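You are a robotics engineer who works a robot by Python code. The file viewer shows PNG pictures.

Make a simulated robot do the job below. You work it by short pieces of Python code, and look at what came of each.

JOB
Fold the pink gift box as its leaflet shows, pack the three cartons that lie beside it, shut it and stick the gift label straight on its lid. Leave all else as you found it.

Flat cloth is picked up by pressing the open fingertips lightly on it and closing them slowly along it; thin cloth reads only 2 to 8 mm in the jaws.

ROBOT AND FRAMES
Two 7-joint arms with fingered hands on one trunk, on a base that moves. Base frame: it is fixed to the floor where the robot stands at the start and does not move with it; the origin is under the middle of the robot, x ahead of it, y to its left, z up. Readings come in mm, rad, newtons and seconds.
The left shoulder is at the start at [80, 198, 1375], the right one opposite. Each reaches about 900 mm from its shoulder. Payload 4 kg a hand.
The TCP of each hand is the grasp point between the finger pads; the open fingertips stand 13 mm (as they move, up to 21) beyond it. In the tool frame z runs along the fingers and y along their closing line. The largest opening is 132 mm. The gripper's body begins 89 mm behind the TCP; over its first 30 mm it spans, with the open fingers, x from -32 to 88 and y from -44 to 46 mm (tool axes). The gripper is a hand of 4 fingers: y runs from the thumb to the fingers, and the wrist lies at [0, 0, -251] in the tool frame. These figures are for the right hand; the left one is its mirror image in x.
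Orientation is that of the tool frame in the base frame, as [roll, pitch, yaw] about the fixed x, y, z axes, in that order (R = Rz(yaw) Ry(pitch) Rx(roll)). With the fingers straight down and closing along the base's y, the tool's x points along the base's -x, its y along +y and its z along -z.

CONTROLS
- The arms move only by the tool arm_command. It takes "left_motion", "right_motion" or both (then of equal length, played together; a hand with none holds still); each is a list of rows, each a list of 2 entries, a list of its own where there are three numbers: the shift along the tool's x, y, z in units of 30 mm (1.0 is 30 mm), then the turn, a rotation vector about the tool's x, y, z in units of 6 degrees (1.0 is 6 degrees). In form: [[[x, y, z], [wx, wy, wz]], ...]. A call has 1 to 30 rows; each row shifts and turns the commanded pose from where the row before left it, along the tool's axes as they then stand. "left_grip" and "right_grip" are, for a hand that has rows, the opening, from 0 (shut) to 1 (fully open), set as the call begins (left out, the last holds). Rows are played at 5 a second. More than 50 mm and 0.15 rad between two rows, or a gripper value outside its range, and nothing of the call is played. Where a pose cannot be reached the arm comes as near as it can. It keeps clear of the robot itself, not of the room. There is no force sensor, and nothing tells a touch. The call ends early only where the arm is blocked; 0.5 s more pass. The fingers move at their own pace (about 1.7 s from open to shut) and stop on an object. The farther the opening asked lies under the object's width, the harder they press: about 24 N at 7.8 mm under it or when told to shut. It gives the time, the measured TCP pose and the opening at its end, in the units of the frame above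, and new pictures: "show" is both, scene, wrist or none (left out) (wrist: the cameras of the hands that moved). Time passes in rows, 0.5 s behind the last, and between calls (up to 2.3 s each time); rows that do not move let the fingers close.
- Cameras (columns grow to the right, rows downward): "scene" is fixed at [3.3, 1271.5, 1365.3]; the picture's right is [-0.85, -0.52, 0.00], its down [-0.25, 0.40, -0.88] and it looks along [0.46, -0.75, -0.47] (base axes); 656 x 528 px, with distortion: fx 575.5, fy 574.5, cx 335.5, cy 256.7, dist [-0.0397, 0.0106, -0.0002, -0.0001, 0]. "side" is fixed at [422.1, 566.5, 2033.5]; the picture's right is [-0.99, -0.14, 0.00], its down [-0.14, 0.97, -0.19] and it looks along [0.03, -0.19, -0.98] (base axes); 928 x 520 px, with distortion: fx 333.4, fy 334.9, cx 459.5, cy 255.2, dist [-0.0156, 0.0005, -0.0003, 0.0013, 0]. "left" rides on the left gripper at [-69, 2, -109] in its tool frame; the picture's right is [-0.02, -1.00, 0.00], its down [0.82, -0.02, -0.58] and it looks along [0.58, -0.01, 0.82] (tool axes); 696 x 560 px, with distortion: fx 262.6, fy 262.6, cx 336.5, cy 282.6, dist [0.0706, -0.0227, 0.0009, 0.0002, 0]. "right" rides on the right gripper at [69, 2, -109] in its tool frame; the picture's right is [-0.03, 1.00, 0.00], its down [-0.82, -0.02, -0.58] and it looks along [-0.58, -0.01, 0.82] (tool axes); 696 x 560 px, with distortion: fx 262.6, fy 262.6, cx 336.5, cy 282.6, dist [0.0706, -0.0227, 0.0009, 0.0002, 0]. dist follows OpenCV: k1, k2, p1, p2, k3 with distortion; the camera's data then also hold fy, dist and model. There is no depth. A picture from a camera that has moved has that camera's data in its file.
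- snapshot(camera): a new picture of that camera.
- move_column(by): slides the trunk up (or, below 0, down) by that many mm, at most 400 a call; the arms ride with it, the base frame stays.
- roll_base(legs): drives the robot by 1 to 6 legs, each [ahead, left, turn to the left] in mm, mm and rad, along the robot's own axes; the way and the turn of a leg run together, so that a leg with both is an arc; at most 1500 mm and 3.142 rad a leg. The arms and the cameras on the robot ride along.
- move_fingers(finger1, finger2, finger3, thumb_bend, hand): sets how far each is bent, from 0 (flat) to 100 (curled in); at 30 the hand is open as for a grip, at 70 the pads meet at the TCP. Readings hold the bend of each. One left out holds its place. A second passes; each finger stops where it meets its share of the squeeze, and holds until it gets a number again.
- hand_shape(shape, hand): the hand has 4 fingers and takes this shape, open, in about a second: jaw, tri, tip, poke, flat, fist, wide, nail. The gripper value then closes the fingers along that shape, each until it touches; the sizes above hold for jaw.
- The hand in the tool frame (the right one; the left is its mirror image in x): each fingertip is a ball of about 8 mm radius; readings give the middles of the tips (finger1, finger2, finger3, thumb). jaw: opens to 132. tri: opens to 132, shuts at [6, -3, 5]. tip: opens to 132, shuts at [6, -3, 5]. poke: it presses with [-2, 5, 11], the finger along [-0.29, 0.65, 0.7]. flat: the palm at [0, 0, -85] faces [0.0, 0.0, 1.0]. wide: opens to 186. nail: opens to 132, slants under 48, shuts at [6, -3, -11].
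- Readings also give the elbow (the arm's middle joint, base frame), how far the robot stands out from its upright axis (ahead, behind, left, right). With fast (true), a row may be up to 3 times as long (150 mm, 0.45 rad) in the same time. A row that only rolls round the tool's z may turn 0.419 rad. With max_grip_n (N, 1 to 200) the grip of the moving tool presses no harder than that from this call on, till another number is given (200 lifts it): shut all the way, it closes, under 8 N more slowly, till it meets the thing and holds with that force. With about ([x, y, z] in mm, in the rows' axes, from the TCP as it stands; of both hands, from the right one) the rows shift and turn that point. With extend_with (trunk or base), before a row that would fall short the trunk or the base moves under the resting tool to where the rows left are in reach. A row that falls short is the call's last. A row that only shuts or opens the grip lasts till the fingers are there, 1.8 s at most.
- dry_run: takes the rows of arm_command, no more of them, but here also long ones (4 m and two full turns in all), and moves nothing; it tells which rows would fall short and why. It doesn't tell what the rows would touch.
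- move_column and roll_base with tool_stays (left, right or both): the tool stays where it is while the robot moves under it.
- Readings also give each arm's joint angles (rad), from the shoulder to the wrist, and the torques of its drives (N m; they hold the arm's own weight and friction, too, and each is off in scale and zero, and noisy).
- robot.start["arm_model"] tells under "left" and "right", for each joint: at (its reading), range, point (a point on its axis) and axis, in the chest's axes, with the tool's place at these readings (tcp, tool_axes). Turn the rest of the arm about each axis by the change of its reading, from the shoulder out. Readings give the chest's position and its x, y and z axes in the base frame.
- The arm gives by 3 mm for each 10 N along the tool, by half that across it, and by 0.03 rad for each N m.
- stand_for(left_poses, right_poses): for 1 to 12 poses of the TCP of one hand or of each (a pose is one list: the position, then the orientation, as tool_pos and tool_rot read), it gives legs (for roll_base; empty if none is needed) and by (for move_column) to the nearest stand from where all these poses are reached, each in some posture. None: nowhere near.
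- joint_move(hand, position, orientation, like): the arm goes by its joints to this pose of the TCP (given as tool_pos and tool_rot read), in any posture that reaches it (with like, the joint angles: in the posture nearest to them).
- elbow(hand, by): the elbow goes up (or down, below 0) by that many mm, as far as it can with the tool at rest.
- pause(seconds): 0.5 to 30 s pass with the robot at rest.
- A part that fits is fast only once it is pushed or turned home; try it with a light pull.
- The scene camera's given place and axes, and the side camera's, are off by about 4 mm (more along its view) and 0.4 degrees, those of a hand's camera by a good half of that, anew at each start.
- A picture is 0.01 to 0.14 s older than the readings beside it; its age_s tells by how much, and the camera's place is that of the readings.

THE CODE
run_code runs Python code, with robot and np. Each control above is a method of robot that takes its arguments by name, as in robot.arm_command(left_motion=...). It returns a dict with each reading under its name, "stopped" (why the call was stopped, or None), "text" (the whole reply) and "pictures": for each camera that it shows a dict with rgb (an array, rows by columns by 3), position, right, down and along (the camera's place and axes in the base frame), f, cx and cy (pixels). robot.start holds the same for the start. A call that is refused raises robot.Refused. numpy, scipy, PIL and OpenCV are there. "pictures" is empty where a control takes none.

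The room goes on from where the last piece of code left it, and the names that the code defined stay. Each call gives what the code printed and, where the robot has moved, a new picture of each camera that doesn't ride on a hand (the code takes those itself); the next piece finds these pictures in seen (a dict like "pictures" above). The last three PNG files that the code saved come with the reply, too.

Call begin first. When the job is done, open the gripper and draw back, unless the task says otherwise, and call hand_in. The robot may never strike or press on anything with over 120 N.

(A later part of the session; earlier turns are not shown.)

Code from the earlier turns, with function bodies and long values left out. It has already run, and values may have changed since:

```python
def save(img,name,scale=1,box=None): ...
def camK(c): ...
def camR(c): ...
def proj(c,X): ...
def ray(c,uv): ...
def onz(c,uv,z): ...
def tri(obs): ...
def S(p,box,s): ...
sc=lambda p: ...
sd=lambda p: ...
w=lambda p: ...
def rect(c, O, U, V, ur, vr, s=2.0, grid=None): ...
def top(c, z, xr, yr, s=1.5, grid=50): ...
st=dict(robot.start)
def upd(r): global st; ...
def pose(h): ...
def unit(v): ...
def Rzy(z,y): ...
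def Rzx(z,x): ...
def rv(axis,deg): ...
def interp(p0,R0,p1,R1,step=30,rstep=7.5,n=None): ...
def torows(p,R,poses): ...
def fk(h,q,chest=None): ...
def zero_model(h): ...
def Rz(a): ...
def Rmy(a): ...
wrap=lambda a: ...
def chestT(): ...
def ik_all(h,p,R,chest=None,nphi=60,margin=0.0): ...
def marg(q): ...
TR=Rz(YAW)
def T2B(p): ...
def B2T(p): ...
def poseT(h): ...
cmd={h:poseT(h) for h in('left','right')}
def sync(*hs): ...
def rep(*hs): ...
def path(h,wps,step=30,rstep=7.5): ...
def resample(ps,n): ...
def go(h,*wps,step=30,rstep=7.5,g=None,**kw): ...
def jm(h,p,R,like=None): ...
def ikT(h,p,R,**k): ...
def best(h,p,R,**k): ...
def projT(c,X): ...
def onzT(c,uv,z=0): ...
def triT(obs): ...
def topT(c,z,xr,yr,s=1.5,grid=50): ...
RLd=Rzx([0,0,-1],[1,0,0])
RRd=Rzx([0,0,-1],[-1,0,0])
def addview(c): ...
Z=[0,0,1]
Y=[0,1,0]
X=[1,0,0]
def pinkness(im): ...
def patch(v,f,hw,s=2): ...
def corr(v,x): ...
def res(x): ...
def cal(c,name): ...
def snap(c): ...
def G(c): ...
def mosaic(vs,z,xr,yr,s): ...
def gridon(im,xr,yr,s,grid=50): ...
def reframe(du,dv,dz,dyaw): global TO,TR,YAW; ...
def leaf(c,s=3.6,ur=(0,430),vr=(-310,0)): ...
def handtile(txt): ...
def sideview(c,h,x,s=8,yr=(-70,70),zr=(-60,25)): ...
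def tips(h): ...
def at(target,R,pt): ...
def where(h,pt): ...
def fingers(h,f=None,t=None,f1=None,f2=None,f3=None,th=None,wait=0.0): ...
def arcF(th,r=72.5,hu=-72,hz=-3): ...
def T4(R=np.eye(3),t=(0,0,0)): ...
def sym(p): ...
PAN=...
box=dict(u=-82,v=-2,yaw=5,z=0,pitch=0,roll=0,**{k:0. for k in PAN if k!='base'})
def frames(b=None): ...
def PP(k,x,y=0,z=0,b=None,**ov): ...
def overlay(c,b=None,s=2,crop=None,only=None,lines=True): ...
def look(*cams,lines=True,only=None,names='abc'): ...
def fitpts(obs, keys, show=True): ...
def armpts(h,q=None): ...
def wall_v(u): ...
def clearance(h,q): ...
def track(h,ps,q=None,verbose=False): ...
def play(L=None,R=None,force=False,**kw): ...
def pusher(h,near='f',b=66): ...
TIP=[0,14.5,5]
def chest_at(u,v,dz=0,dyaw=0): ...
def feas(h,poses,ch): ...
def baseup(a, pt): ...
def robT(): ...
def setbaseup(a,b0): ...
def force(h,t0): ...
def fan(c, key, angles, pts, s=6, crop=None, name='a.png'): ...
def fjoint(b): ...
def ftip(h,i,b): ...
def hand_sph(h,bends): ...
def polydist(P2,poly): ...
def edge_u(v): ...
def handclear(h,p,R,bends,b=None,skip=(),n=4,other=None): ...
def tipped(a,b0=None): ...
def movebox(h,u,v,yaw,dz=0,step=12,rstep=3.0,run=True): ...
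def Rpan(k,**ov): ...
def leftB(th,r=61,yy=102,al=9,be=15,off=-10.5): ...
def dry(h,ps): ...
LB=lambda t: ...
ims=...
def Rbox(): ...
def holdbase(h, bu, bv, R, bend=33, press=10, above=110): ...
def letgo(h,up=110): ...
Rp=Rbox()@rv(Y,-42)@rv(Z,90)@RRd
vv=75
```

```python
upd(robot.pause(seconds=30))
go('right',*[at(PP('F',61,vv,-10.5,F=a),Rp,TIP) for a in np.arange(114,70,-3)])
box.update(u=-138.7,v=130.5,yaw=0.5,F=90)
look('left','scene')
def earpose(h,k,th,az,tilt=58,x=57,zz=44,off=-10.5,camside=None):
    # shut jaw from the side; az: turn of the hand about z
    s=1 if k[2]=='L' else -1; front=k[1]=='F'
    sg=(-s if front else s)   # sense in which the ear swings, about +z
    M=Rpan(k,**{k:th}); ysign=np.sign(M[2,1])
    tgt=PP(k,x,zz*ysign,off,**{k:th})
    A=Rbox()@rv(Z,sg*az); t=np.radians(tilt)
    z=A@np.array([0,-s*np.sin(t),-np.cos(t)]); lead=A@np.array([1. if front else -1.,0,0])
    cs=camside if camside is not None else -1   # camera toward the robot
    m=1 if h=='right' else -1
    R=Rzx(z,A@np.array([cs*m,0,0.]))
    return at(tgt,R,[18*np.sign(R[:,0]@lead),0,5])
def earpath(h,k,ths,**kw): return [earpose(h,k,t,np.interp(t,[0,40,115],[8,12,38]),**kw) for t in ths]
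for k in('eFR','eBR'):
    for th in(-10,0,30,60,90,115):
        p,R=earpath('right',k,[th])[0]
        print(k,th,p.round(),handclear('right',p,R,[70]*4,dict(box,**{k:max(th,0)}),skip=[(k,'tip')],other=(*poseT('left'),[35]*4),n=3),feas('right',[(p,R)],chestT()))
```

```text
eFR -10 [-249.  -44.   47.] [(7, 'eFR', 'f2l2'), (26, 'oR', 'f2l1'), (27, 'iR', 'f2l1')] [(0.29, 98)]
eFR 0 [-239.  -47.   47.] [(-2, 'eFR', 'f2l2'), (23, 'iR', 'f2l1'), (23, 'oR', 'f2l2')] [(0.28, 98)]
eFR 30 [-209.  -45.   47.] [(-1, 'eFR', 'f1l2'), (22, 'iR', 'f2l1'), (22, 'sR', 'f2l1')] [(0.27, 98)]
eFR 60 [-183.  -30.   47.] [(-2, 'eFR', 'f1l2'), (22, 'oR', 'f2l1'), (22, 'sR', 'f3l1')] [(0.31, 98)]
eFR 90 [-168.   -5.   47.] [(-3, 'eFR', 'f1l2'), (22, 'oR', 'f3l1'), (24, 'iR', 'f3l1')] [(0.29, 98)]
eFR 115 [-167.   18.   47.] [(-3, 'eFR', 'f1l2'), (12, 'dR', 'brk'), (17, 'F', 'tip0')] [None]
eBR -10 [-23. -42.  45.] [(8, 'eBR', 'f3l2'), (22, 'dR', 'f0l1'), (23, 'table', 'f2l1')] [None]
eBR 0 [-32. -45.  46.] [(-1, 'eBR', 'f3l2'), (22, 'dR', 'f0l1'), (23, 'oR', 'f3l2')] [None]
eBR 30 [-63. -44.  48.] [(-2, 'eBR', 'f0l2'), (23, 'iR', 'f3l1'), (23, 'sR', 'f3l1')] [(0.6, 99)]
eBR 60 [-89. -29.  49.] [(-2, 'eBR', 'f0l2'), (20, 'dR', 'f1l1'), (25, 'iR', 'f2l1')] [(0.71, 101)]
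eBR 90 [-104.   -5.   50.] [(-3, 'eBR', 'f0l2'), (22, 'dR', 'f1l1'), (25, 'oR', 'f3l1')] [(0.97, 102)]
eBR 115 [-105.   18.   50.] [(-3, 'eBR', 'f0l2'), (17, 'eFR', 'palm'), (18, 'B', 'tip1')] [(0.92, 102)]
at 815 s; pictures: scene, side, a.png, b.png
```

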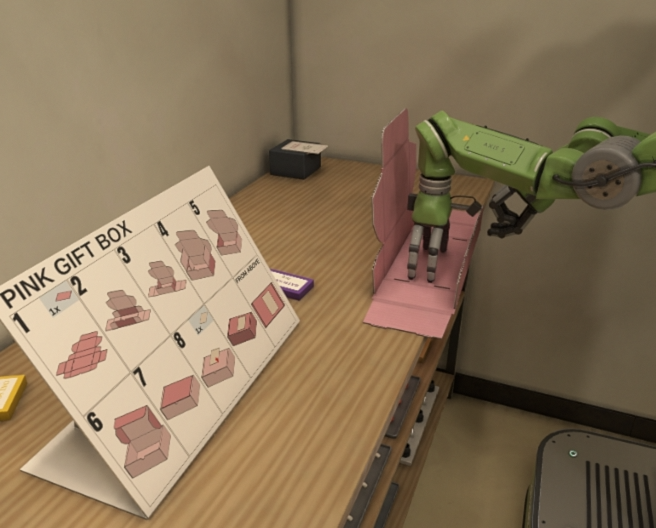

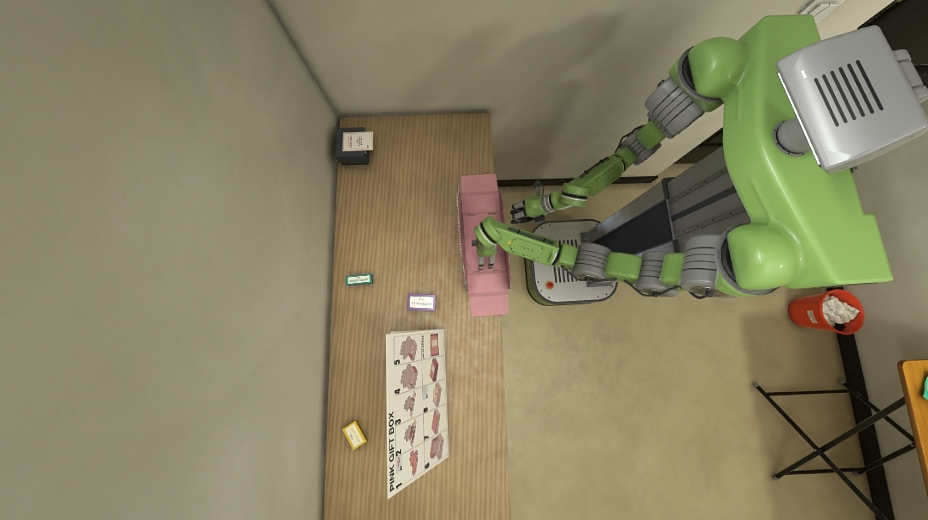

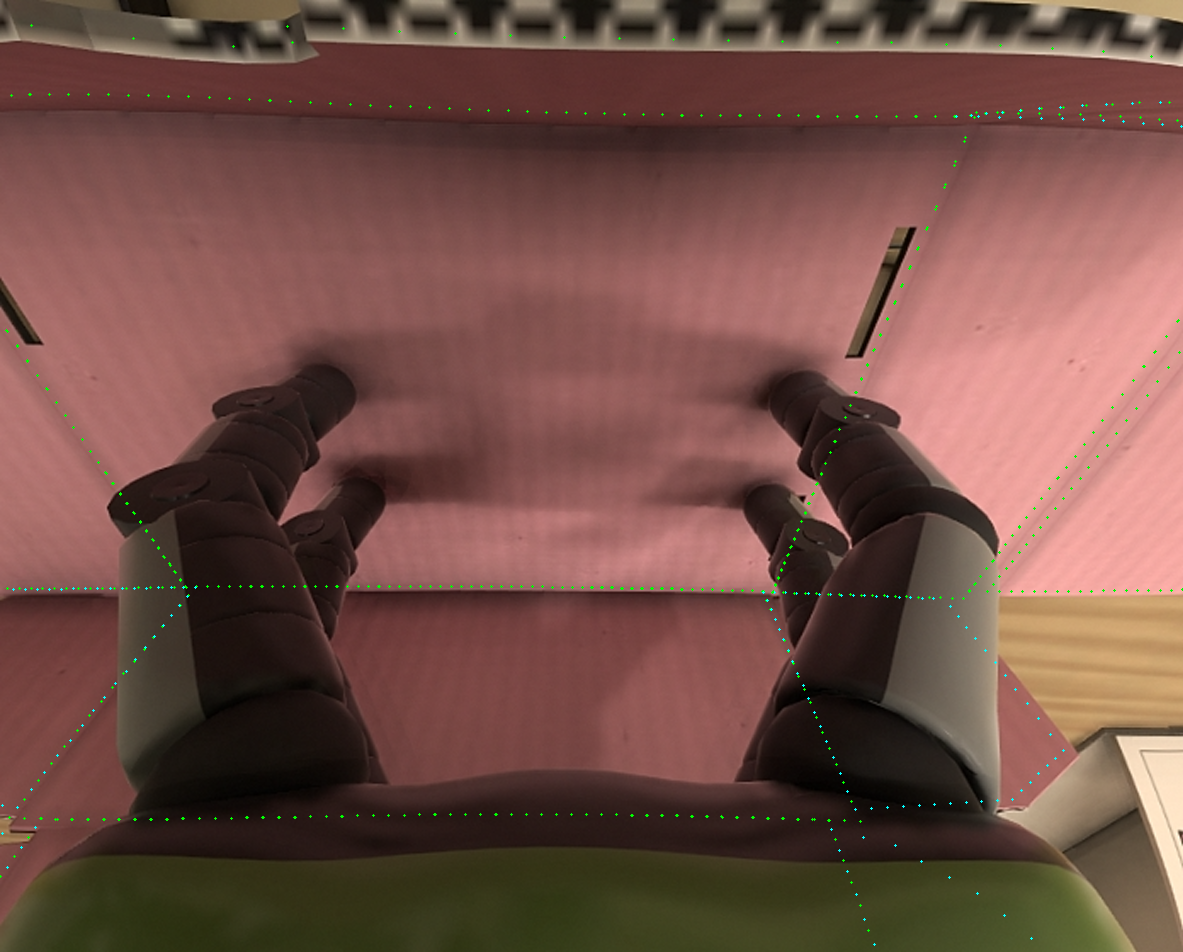

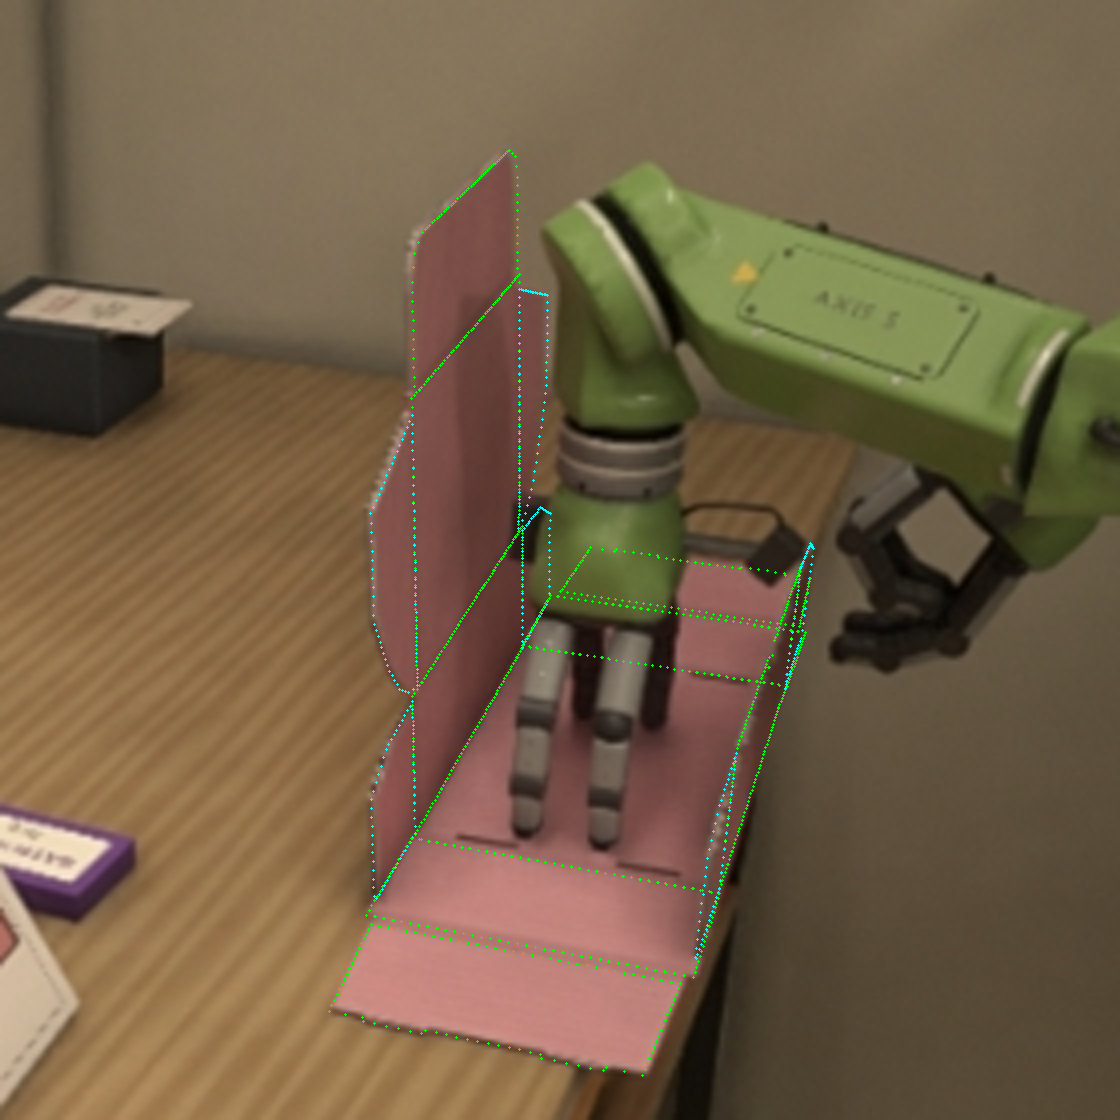

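```python
box.update(F=89,u=-138.2,v=131,yaw=0.8)
def earpath(h,k,ths):
    if k[1]=='F': return [earpose(h,k,t,np.interp(t,[0,40,115],[-10,0,32]),tilt=np.interp(t,[0,115],[45,40]),zz=44,off=-11) for t in ths]
    return [earpose(h,k,t,np.interp(t,[0,40,115],[0,10,36]),tilt=np.interp(t,[0,40],[47,52]),zz=42,off=-11) for t in ths]
for k in('eFR','eBR'):
    for th in(-14,0,15,30,45,60,90,115):
        p,R=earpath('right',k,[th])[0]
        print(k,th,p.round(),handclear('right',p,R,[70]*4,dict(box,**{k:max(th,0)}),skip=[(k,'tip')],other=(*poseT('left'),[35]*4),n=3),feas('right',[(p,R)],chestT()),best('right',p,R))
rep('right')
```

```text
eFR -14 [-254.  -36.   47.] [(12, 'eFR', 'f1l2'), (37, 'oR', 'f2l2'), (41, 'F', 'f1l2')] [(0.59, 144)] [ 0.45 -0.51  1.    1.14  1.6  -2.29 -0.91]
eFR 0 [-240.  -40.   47.] [(-1, 'eFR', 'f1l2'), (31, 'oR', 'f2l2'), (33, 'iR', 'f2l2')] [(0.6, 140)] [ 0.45 -0.46  0.98  1.1   1.6  -2.28 -0.91]
eFR 15 [-225.  -42.   48.] [(-2, 'eFR', 'f1l2'), (29, 'iR', 'f2l2'), (29, 'oR', 'f2l2')] [(0.56, 140)] [ 0.42 -0.41  1.11  0.88  1.56 -2.26 -0.99]
eFR 30 [-210.  -40.   48.] [(-4, 'eFR', 'f1l2'), (29, 'oR', 'f2l2'), (29, 'sR', 'f2l2')] [(0.53, 134)] [ 0.38 -0.31  1.06  0.82  1.56 -2.29 -0.99]
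eFR 45 [-196.  -34.   48.] [(-5, 'eFR', 'f1l2'), (30, 'oR', 'f2l2'), (30, 'sR', 'f2l2')] [(0.56, 136)] [ 0.34 -0.19  0.99  0.77  1.57 -2.33 -1.  ]
eFR 60 [-185.  -26.   48.] [(-6, 'eFR', 'f1l2'), (27, 'F', 'f0l2'), (30, 'oR', 'f3l2')] [(0.52, 138)] [ 0.29 -0.09  1.03  0.59  1.53 -2.32 -1.09]
eFR 90 [-170.   -3.   49.] [(-7, 'eFR', 'f1l2'), (17, 'F', 'f0l2'), (31, 'oR', 'f3l2')] [(0.4, 141)] [ 0.19  0.13  0.82  0.57  1.56 -2.44 -1.11]
eFR 115 [-169.   20.   49.] [(-8, 'eFR', 'f1l2'), (13, 'F', 'f0l2'), (26, 'dR', 'wrist')] [(0.35, 143)] [ 0.1   0.24  0.81  0.42  1.5  -2.44 -1.23]
eBR -14 [-17. -36.  44.] [(12, 'eBR', 'f0l1'), (17, 'dR', 'f0l1'), (26, 'table', 'f2l2')] [None] None
eBR 0 [-30. -41.  45.] [(-1, 'eBR', 'f0l2'), (13, 'dR', 'f0l1'), (27, 'oR', 'f3l2')] [None] None
eBR 15 [-45. -43.  45.] [(-2, 'eBR', 'f0l2'), (16, 'dR', 'f0l1'), (25, 'iR', 'f3l2')] [(0.34, 120)] [ 0.31  0.74  0.16  0.42  1.45 -1.94 -1.29]
eBR 30 [-61. -41.  46.] [(-2, 'eBR', 'f0l2'), (19, 'dR', 'f1l1'), (25, 'iR', 'f3l2')] [(0.52, 117)] [ 0.33  0.53  0.26  0.63  1.53 -2.01 -1.15]
eBR 45 [-75. -36.  47.] [(-3, 'eBR', 'f0l2'), (15, 'dR', 'f1l1'), (25, 'iR', 'f2l1')] [(0.63, 114)] [ 0.34  0.34  0.42  0.71  1.55 -1.99 -1.08]
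eBR 60 [-87. -28.  48.] [(-3, 'eBR', 'f0l2'), (15, 'dR', 'f1l1'), (26, 'oR', 'f3l2')] [(0.82, 115)] [ 0.33  0.24  0.33  1.01  1.55 -1.97 -0.95]
eBR 90 [-102.   -4.   48.] [(-4, 'eBR', 'f0l2'), (20, 'dR', 'f1l1'), (24, 'B', 'tip1')] [(1.04, 116)] [ 0.29 -0.05  0.53  1.14  1.44 -1.77 -0.87]
eBR 115 [-104.   19.   48.] [(-4, 'eBR', 'f0l2'), (17, 'B', 'tip1'), (19, 'dR', 'f1l2')] [(0.9, 116)] [ 0.21 -0.23  0.67  1.18  1.3  -1.53 -0.82]
right p [-235.6   54.9   66.8] err [ 0.1  0.9 -1.4] [-0.2  0.1 -0.1] q [-0.59 -0.63  0.47  1.98  2.31  1.44  0.21] w 32.4 [64.0, 66.0, 100.0, 100.0]
at 815 s; pictures: none, as the robot has not moved
```

```python
def touch(h,pR,bends,k,side=-1,gap=0.,t2=1.4,**ov):
    # shift the pose along the panel's normal until the hand just touches that face
    b=dict(box); b.update(ov); M=frames(b)[k]; p,R=pR; Sx,lab=hand_sph(h,bends); n=M[:3,2]*side
    lo,hi=-25.,40.
    def d(s):
        Lc=(Sx[:,:3]@R.T+p+n*s-M[:3,3])@M[:3,:3]; e=polydist(Lc[:,:2],PAN[k][3]); zz=Lc[:,2]*side
        dd=np.where(e>0,np.hypot(e,np.maximum(zz,0)),zz)-Sx[:,3]-t2
        return dd.min()
    for _ in range(18):
        m=(lo+hi)/2
        if d(m)<gap: lo=m
        else: hi=m
    return p+n*hi,R
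_earpath=earpath
def earpath(h,k,ths): return [touch(h,pR,[70]*4,k,**{k:t}) for pR,t in zip(_earpath(h,k,ths),ths)]
go('right',([-300,-40,120],None),step=20)
upd(robot.hand_shape(shape='jaw',hand='right')); play(R=[cmd['right']]*2,rg=0.0)
p,R=cmd['left']; go('left',(p+[0,0,22],R),step=4)
upd(robot.roll_base(legs=[[35,0,0]],tool_stays='both')); upd(robot.move_column(by=-25,tool_stays='both')); sync(); print(robT())
go('left',(p+[0,0,12],R)); go('left',(p,R),step=3)
e=earpath('right','eFR',[-14]); pre=(e[0][0]+[-15,-20,30],e[0][1])
ps=path('right',[pre,e[0]],step=50,rstep=25)+earpath('right','eFR',range(0,116,12)); dry('right',ps)
print([handclear('right',p_,R_,[70]*4,other=(*poseT('left'),[35]*4),n=1)[0] for p_,R_ in path('right',[pre,e[0]],step=20)])
```

```text
(array([-627.7,  133.3]), np.float64(0.1), -73.79999999999995)
right hand would fall short: row 2 (row 2: the arm would meet the robot's body; short by 4.0 mm and 0.14 rad; another posture of the arm reaches the last pose; with extend_with the robot looks for a place from which the rows are in reach)
[(79, 'eFR', 'tip2'), (76, 'eFR', 'tip2'), (72, 'eFR', 'tip2'), (68, 'eFR', 'tip2'), (65, 'eFR', 'tip2'), (61, 'eFR', 'tip2'), (57, 'eFR', 'tip2'), (54, 'eFR', 'tip2'), (51, 'eFR', 'tip2'), (48, 'eFR', 'tip2'), (46, 'eFR', 'tip2'), (43, 'eFR', 'tip2'), (41, 'eFR', 'tip2'), (39, 'eFR', 'tip2'), (36, 'eFR', 'tip2'), (34, 'eFR', 'tip2'), (33, 'eFR', 'tip2'), (21, 'eFR', 'tip1'), (12, 'eFR', 'f1l2')]
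at 830 s; pictures: scene, side
```

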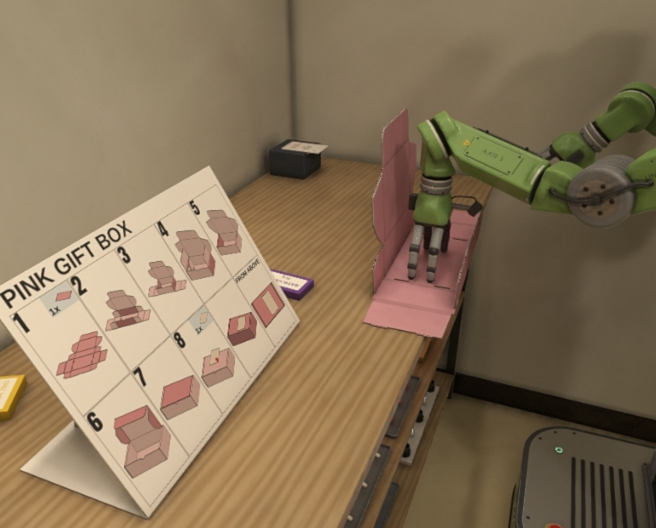

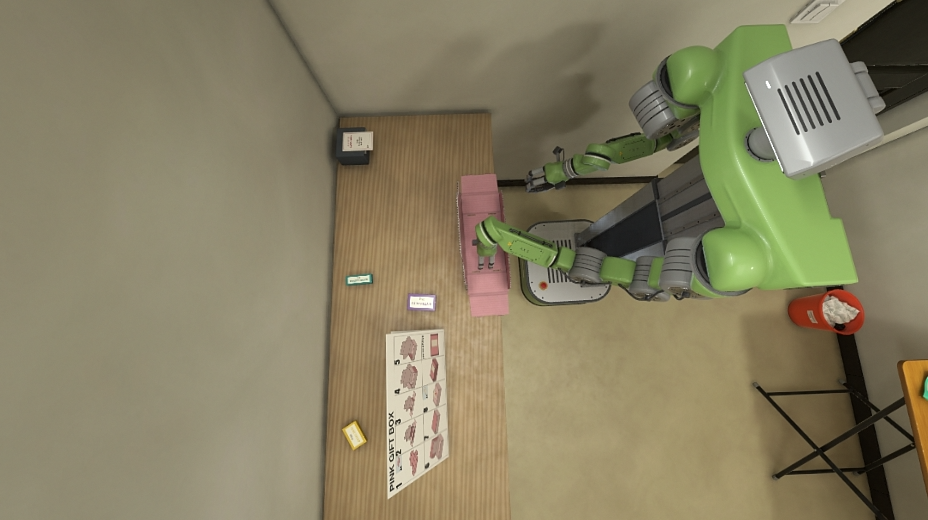

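```python
pw=[([-235,-50,125],rv(Y,-10)@rv(Z,90)@RRd),([-250,-70,115],rv(X,20)@rv(Z,20)@RRd),pre,e[0]]
print([handclear('right',p_,R_,[70]*4,other=(*poseT('left'),[35]*4),n=1)[0] for p_,R_ in path('right',pw,step=20,rstep=15)])
if dry('right',path('right',pw,step=50,rstep=25)+earpath('right','eFR',range(0,116,12))):
    go('right',*pw[:3],step=20); sync('right'); go('right',e[0],step=10)
    play(R=earpath('right','eFR',np.arange(-10,61,5))); box['eFR']=60; rep(); look('side','right')
```

```text
[(71, 'eFR', 'tip2'), (60, 'eFR', 'tip2'), (51, 'eFR', 'tip2'), (45, 'eFR', 'tip2'), (45, 'eFR', 'tip2'), (45, 'eFR', 'tip2'), (46, 'eFR', 'tip2'), (48, 'eFR', 'tip2'), (50, 'eFR', 'tip2'), (40, 'eFR', 'tip2'), (34, 'eFR', 'tip2'), (33, 'eFR', 'tip2'), (21, 'eFR', 'tip1'), (12, 'eFR', 'f1l2')]
right hand would fall short: row 4, 5, 6, 7, 8, 9, 10, 11, 12, 13, 14, 15, 16 (row 4: the arm would meet the robot's body; short by 4.0 mm and 0.192 rad; another posture of the arm reaches the last pose; with extend_with the robot looks for a place from which the rows are in reach)
at 830 s; pictures: scene, side
```

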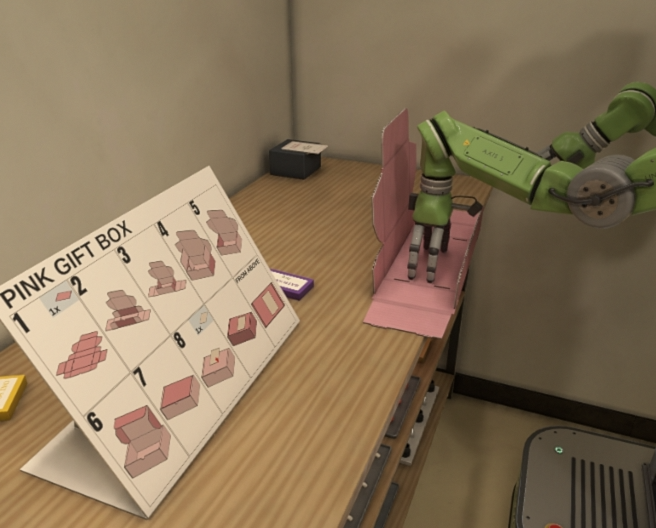

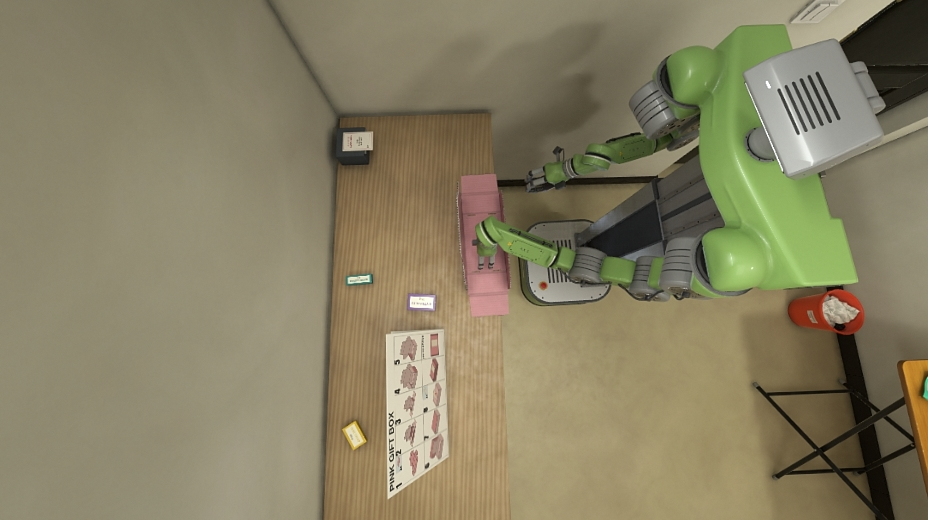

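```python
def fkT(h,q):
    p,R,_=fk(h,q); return B2T(p),TR.T@R
def jm_pred(h,q1,q0=None,bends=[70]*4,other=None):
    q0=np.array(st[h+'_joint angles']) if q0 is None else q0; w=[];dev=0
    pa,pb=fkT(h,q0)[0],fkT(h,q1)[0]
    for t in np.linspace(0,1,16):
        q=q0+(q1-q0)*t; p,R=fkT(h,q); w.append((handclear(h,p,R,bends,other=other,n=1)[0],round(min(clearance(h,q).values())))); dev=max(dev,np.linalg.norm(p-(pa+(pb-pa)*t)))
    return min(w),min(x[1] for x in w),round(dev)
def branch(h,p,R,sg,near=None):
    Q=ikT(h,p,R); Q=Q[Q[:,5]*sg>0]
    if not len(Q): return None
    sc_=np.minimum(marg(Q),0.35)-0.3*np.maximum(-0.3-Q[:,1],0)
    if near is not None: sc_=sc_-0.05*np.linalg.norm(Q-near,axis=1)
    return Q[np.argmax(sc_)]
A=(np.array([-140,-150,170.]),rv(Y,-50)@rv(Z,90)@RRd)
B_=(np.array([-160,-130,160.]),rv(Z,-45)@e[0][1])
qa=branch('right',*A,1); qb=branch('right',*B_,-1); print(qa,qb); rep('right')
print(jm_pred('right',qb,qa,other=(*poseT('left'),[35]*4)))
dry('right',path('right',[([-170,-70,170],None),A],step=50,rstep=25))
print([handclear('right',p_,R_,[70]*4,n=1)[0] for p_,R_ in path('right',[([-220,-70,170],None),A],step=20)])
```

```text
None [ 0.6  -0.19  0.39  2.04  1.6  -2.3  -0.03]
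right p [-299.4  -39.8  119.5] err [-0.9 -0.9  0.3] [ 0.1 -0.1 -0.2] q [-0.33 -1.06  0.41  2.48  2.52  1.34 -0.03] w 0.0 [71.0, 71.0, 71.0, 70.0]
(((65, 'other:wrist', 'tip3'), 186), 121, 307)
right hand would fall short: row 5 (row 5: joint 5 at its end (1 is at the shoulder); short by 7.0 mm and 0.017 rad; another posture of the arm reaches the last pose; with extend_with the robot looks for a place from which the rows are in reach)
[(78, 'eFR', 'tip2'), (75, 'eFR', 'tip1'), (75, 'eFR', 'tip1'), (79, 'eFR', 'tip1'), (87, 'eFR', 'tip1'), (90, 'eFR', 'f1l2'), (95, 'eFR', 'f1l2'), (100, 'eFR', 'f1l2'), (107, 'eFR', 'f1l1'), (114, 'dR', 'f2l2'), (114, 'dR', 'f2l2')]
at 830 s; pictures: scene, side
```

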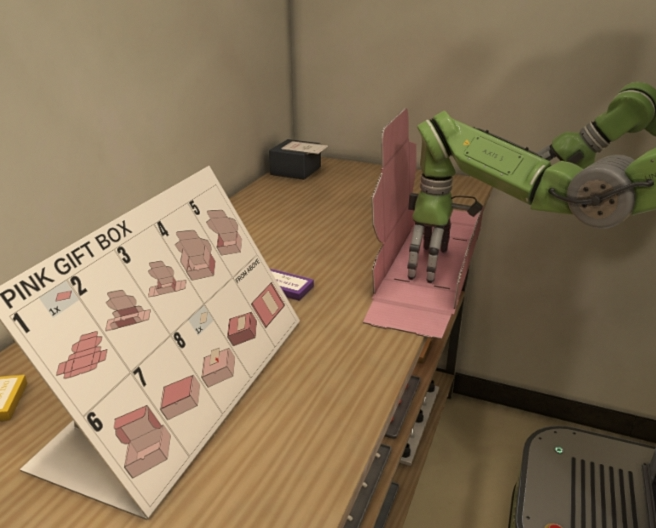

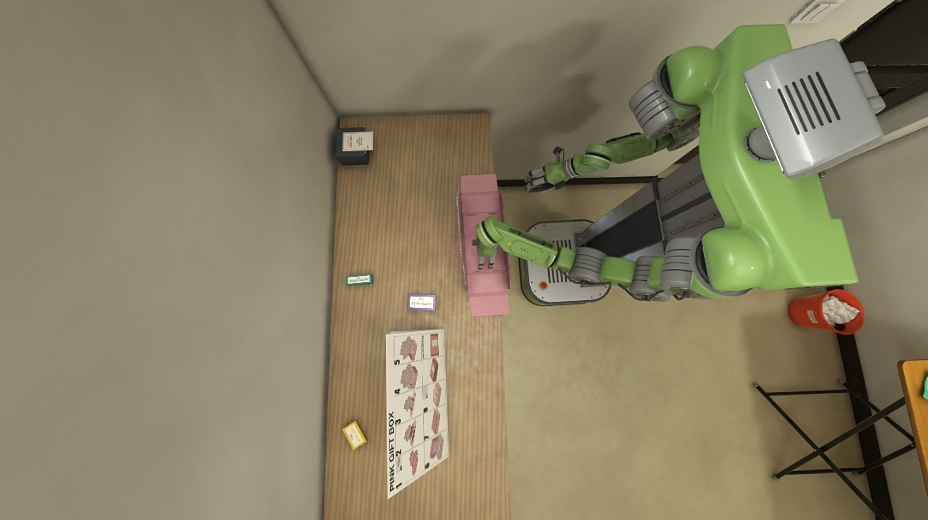

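```python
def jq(h,q,other=None,run=True,minc=25):
    q=np.array(q,float); pr=jm_pred(h,q,other=other); p,R=fkT(h,q); print('jq',p.round(),pr)
    if pr[0][0][0]<minc or pr[1]<minc: raise RuntimeError('too close')
    if run: jm(h,p,R,like=q); sync(h); print(np.array(st[h+'_joint angles']))
oth=(*poseT('left'),[35]*4)
jq('right',[0.1,-0.7,0.5,1.9,2.3,0.9,0.0],oth)
jq('right',[0.35,-0.4,0.5,1.6,1.9,-0.4,0.0],oth)
qb=branch('right',np.array([-170,-100,150.]),rv(Z,-25)@e[0][1],-1); print(qb)
jq('right',(qb+np.array(st['right_joint angles']))/2,oth)
jq('right',qb,oth)
```

```text
jq [-163. -204.   84.] (((39, 'eFR', 'tip1'), 234), 191, 14)
Traceback (most recent call last):
  File "code78", line 7, in <module>
    jq('right',[0.1,-0.7,0.5,1.9,2.3,0.9,0.0],oth)
    ~~^^^^^^^^^^^^^^^^^^^^^^^^^^^^^^^^^^^^^^^^^^^^
  File "code78", line 5, in jq
    if run: jm(h,p,R,like=q); sync(h); print(np.array(st[h+'_joint angles']))
            ~~^^^^^^^^^^^^^^
  File "code8", line 49, in jm
    r=upd(robot.joint_move(**a)); cmd[h]=(np.asarray(p,float),R); return r
          ~~~~~~~~~~~~~~~~^^^^^
Refused: it found no way there; nothing moved
at 830 s; pictures: scene, side
```

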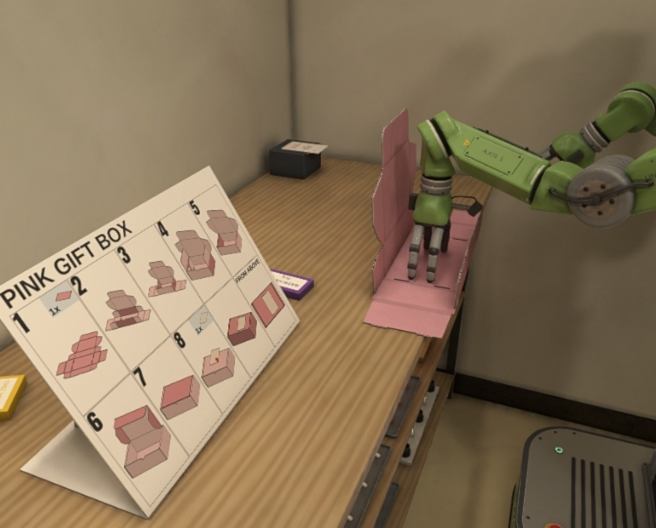

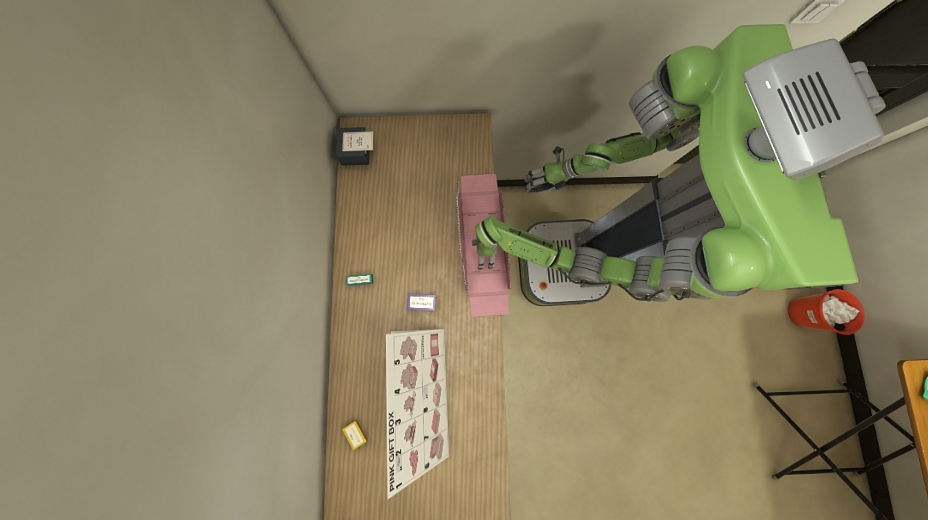

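```python
go('right',([-220,-70,170],None),([-130,-110,190],None),step=20); rep('right')
jq('right',[0.2,-0.3,0.8,1.3,2.3,0.9,0.0],oth)
jq('right',[0.35,-0.2,0.7,1.2,1.9,-0.4,0.0],oth)
qb=branch('right',np.array([-170,-100,150.]),rv(Z,-25)@e[0][1],-1); print(qb)
jq('right',(qb+np.array(st['right_joint angles']))/2,oth)
jq('right',qb,oth)
```

```text
right p [-130.9 -111.1  191.1] err [-0.9 -1.1  1.1] [ 0.1  0.1 -0. ] q [ 0.18 -0.51  0.83  2.    2.63  1.94 -0.76] w 0.0 [71.0, 71.0, 71.0, 70.0]
jq [  -1. -276.  138.] (((81, 'dR', 'f2l2'), 244), 165, 31)
[ 0.2  -0.24  0.68  1.37  2.31  0.91 -0.01]
jq [  62. -199.  257.] (((103, 'table', 'f1l1'), 163), 147, 58)
[ 0.35 -0.23  0.76  1.13  1.99 -0.4  -0.09]
[ 0.58 -0.36  0.83  1.62  1.81 -2.47 -0.22]
jq [-35. -59. 275.] (((48, 'dR', 'f2l1'), 129), 129, 33)
[ 0.47 -0.31  0.82  1.36  1.9  -1.44 -0.15]
jq [-170. -100.  151.] (((32, 'dR', 'tip2'), 119), 109, 31)
[ 0.59 -0.42  0.93  1.55  1.79 -2.44 -0.26]
at 842 s; pictures: scene, side
```

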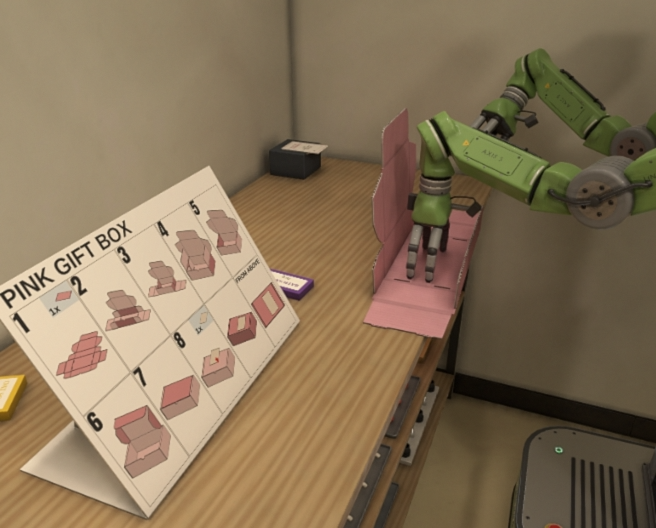

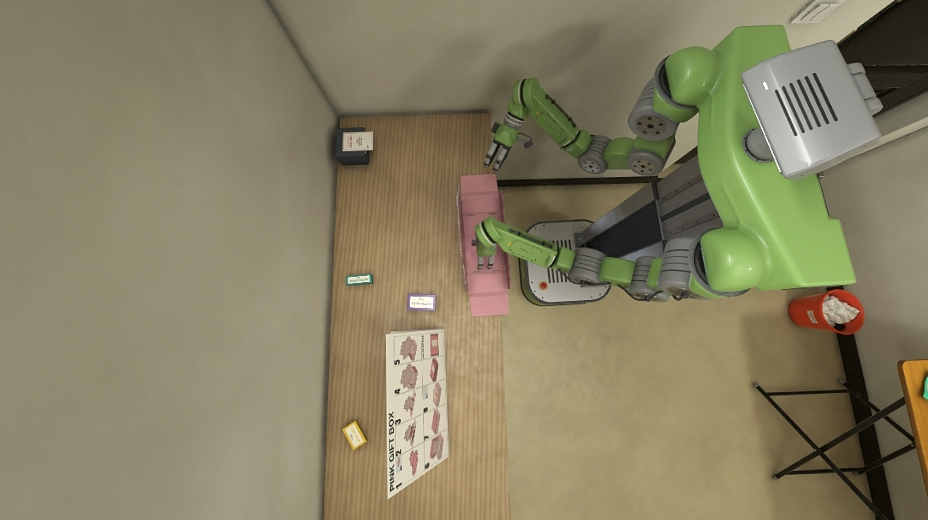

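```python
e=earpath('right','eFR',[-12]); pre=(e[0][0]+[0,-35,50],e[0][1])
pw=[pre,e[0]]
print([handclear('right',p_,R_,[70]*4,other=oth,n=1)[0] for p_,R_ in path('right',pw,step=20,rstep=15)])
if dry('right',path('right',pw,step=50,rstep=25)+earpath('right','eFR',range(0,116,12))):
    go('right',pre,step=20); go('right',e[0],step=10)
    play(R=earpath('right','eFR',np.arange(-10,61,5))); box['eFR']=60; rep(); look('side','right')
```

```text
[(78, 'eFR', 'tip3'), (67, 'eFR', 'tip3'), (59, 'eFR', 'tip3'), (53, 'eFR', 'tip2'), (43, 'eFR', 'tip2'), (37, 'eFR', 'tip2'), (24, 'eFR', 'tip2'), (15, 'eFR', 'tip2'), (11, 'eFR', 'tip1'), (10, 'eFR', 'f1l2')]
every row is in reach
left p [-131.5  163.1   13.3] err [3.5 1.1 9.8] [-0.7 -0.8  0.5] q [-0.38 -0.03  0.81  0.99  0.76 -2.16 -0.43] w 113.9 [34.0, 35.0, 34.0, 37.0]
right p [-188.   -32.9   48. ] err [-1.  -2.4 -0.4] [-0.3 -0.  -0.1] q [ 0.34 -0.16  0.8   1.08  1.84 -2.68 -0.72] w 0.0 [71.0, 72.0, 71.0, 70.0]
at 848 s; pictures: scene, side, a.png, b.png
```

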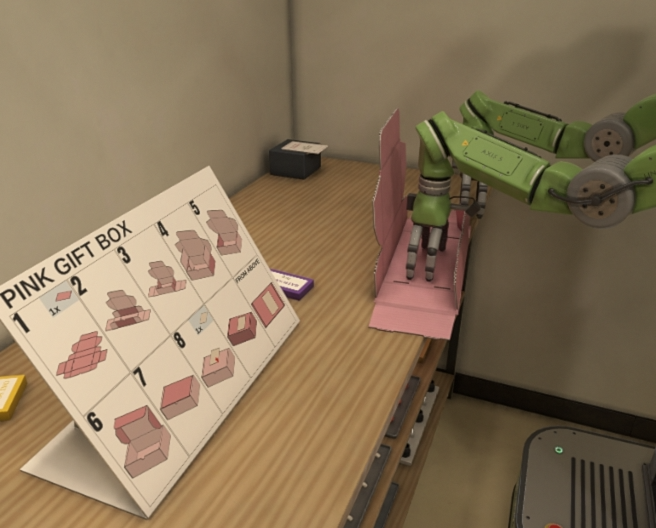

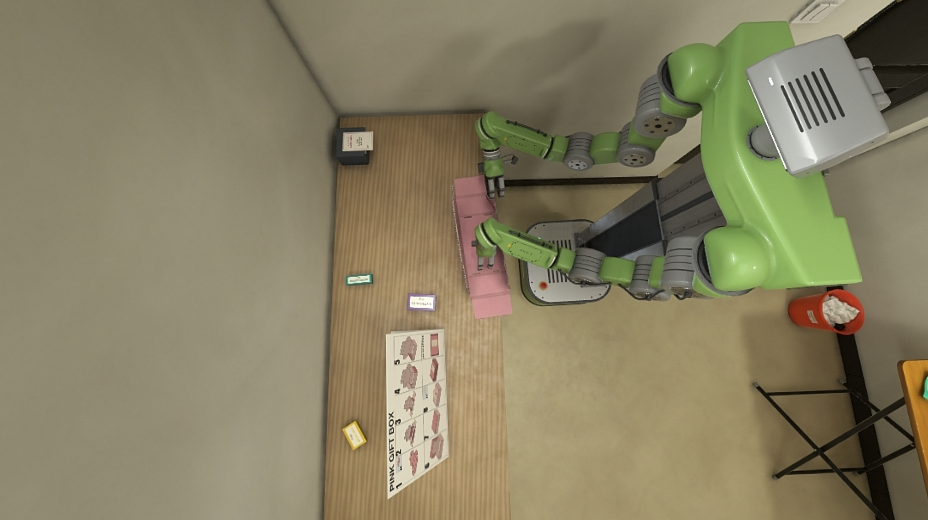

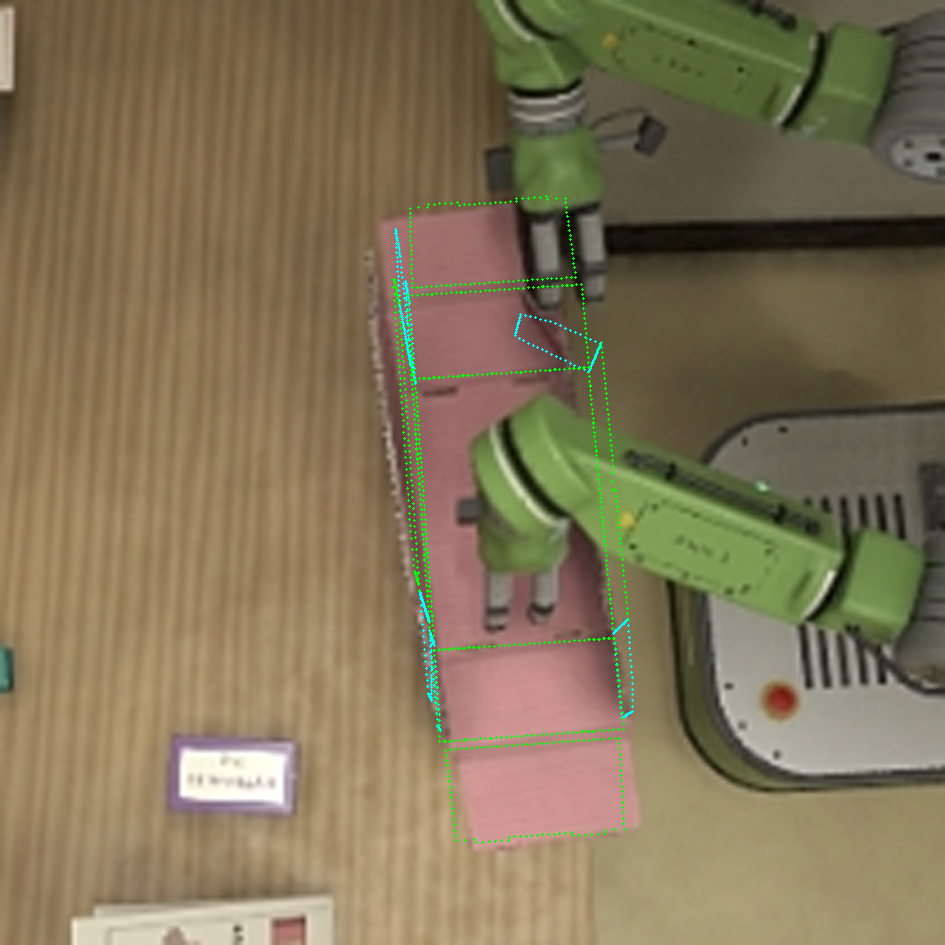

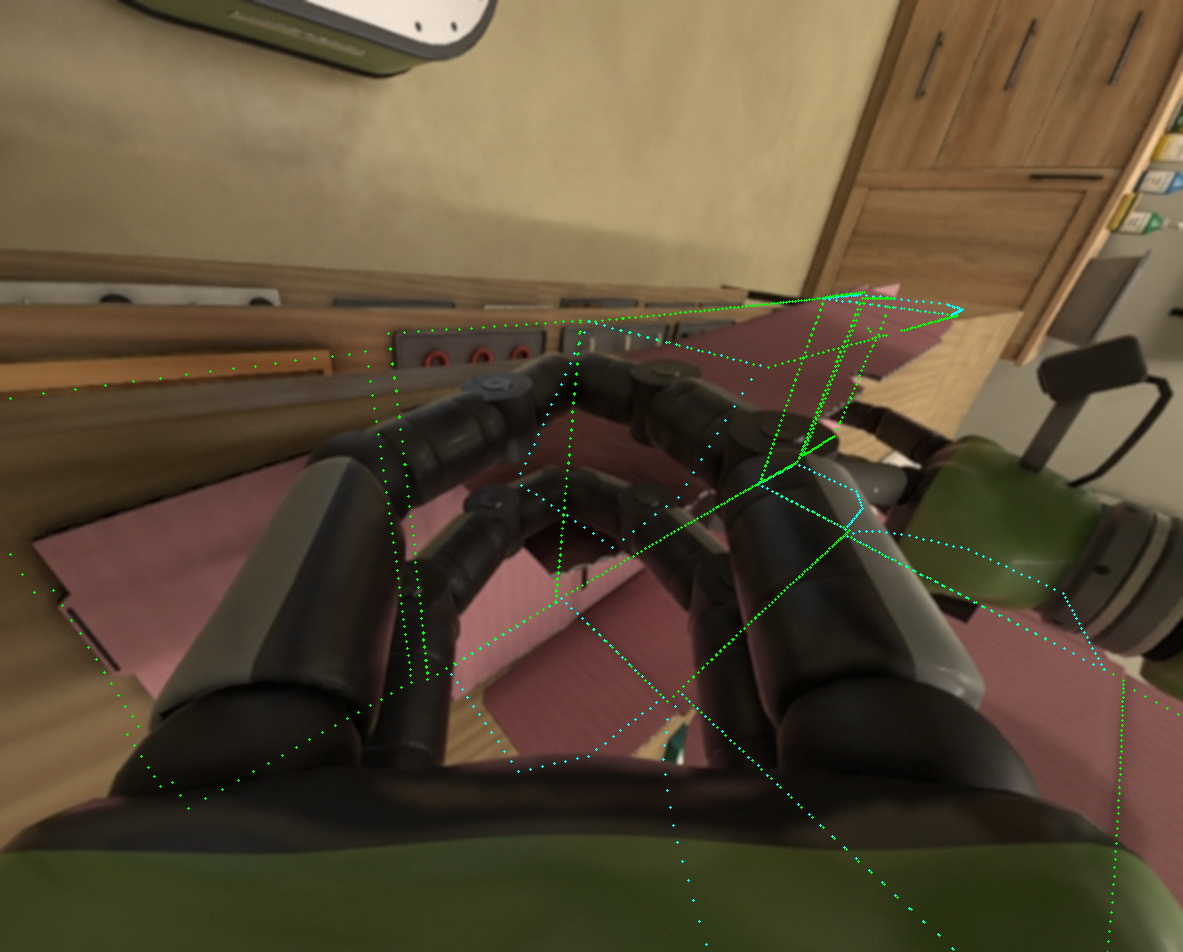

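```python
print(st['right_joint torques'],st['left_joint torques'])
c=snap('left'); save(c['rgb'],'a.png',1.7)
save(snap('side')['rgb'],'b.png',9,(440,160,530,250))
save(snap('scene')['rgb'],'c.png',9,(410,170,510,290))
```

```text
[-6.21, 6.75, 11.46, 4.98, 3.0, 2.66, 0.02] [-2.62, 1.37, 1.53, -0.14, 1.07, 0.5, -0.15]
at 848 s; pictures: a.png, b.png, c.png
```

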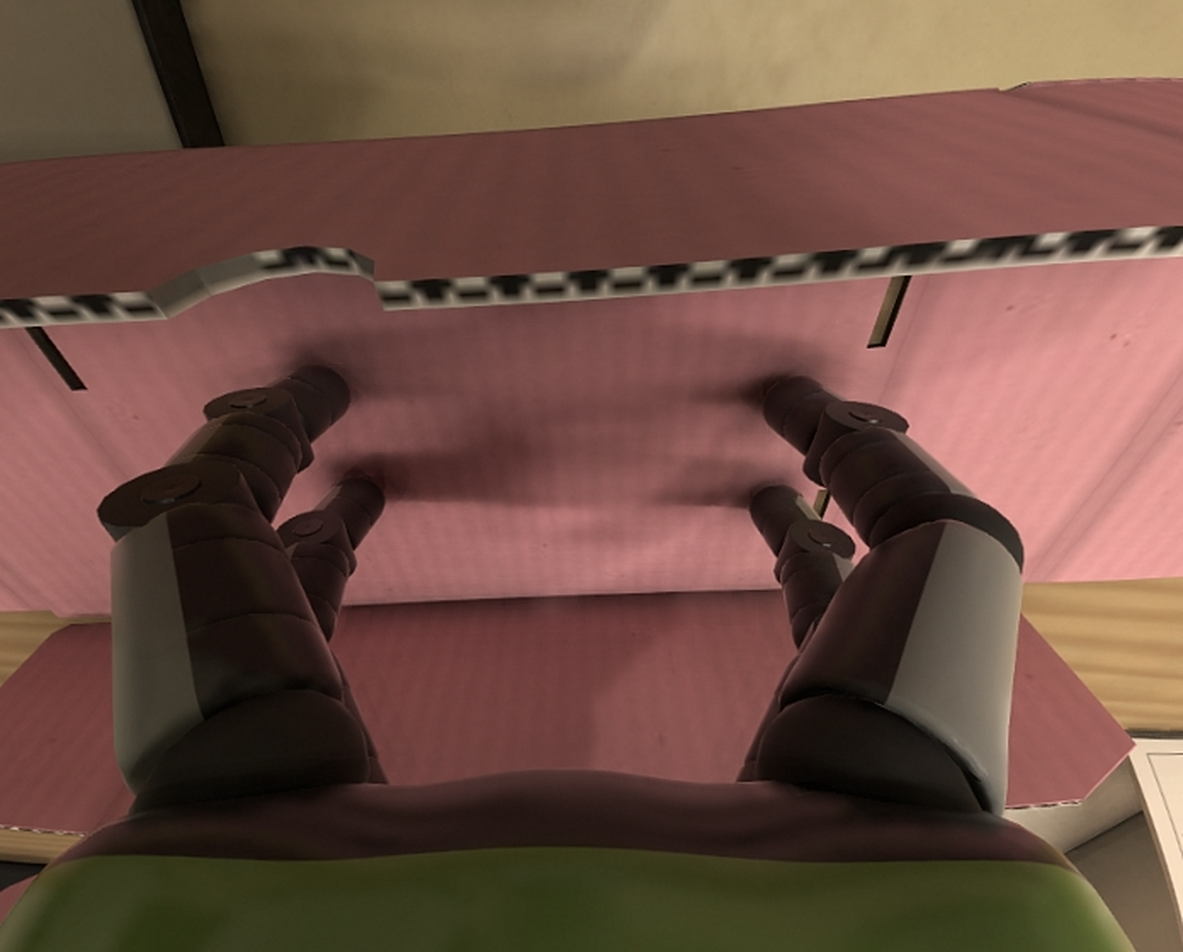

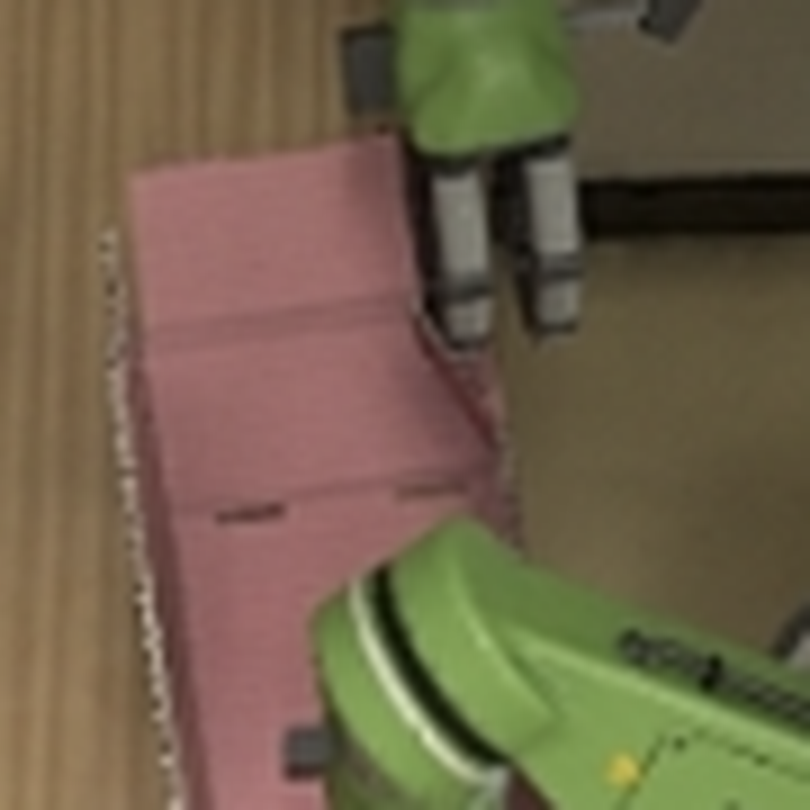

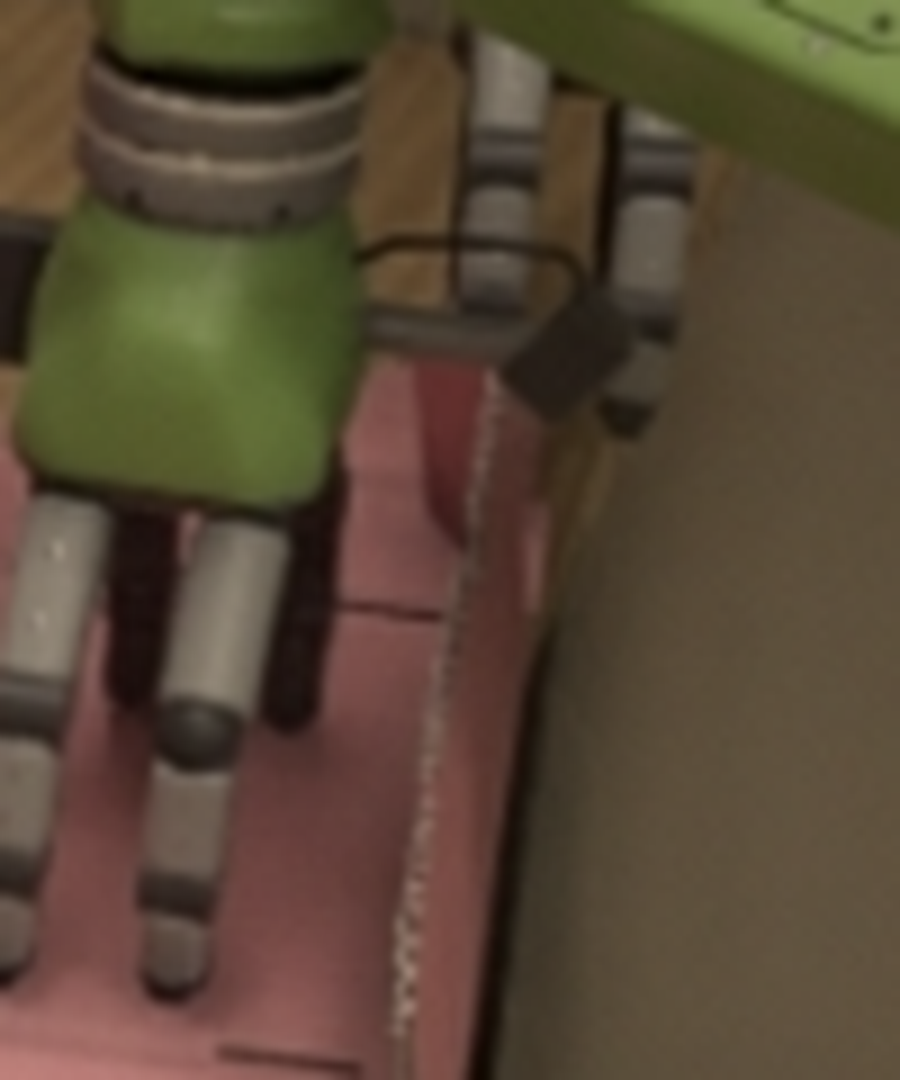

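```python
play(R=earpath('right','eFR',np.arange(55,-15,-5))); go('right',pre,step=15); sync('right')
letgo('left',120); go('left',(PP('base',-10,10,125),rv(Z,-85)@RLd)); upd(robot.pause(seconds=0.5))
box.update(u=-132,v=139,yaw=5.8,eFR=15,F=90)
look('left','side')
```

```text
at 861 s; pictures: scene, side, a.png, b.png
```

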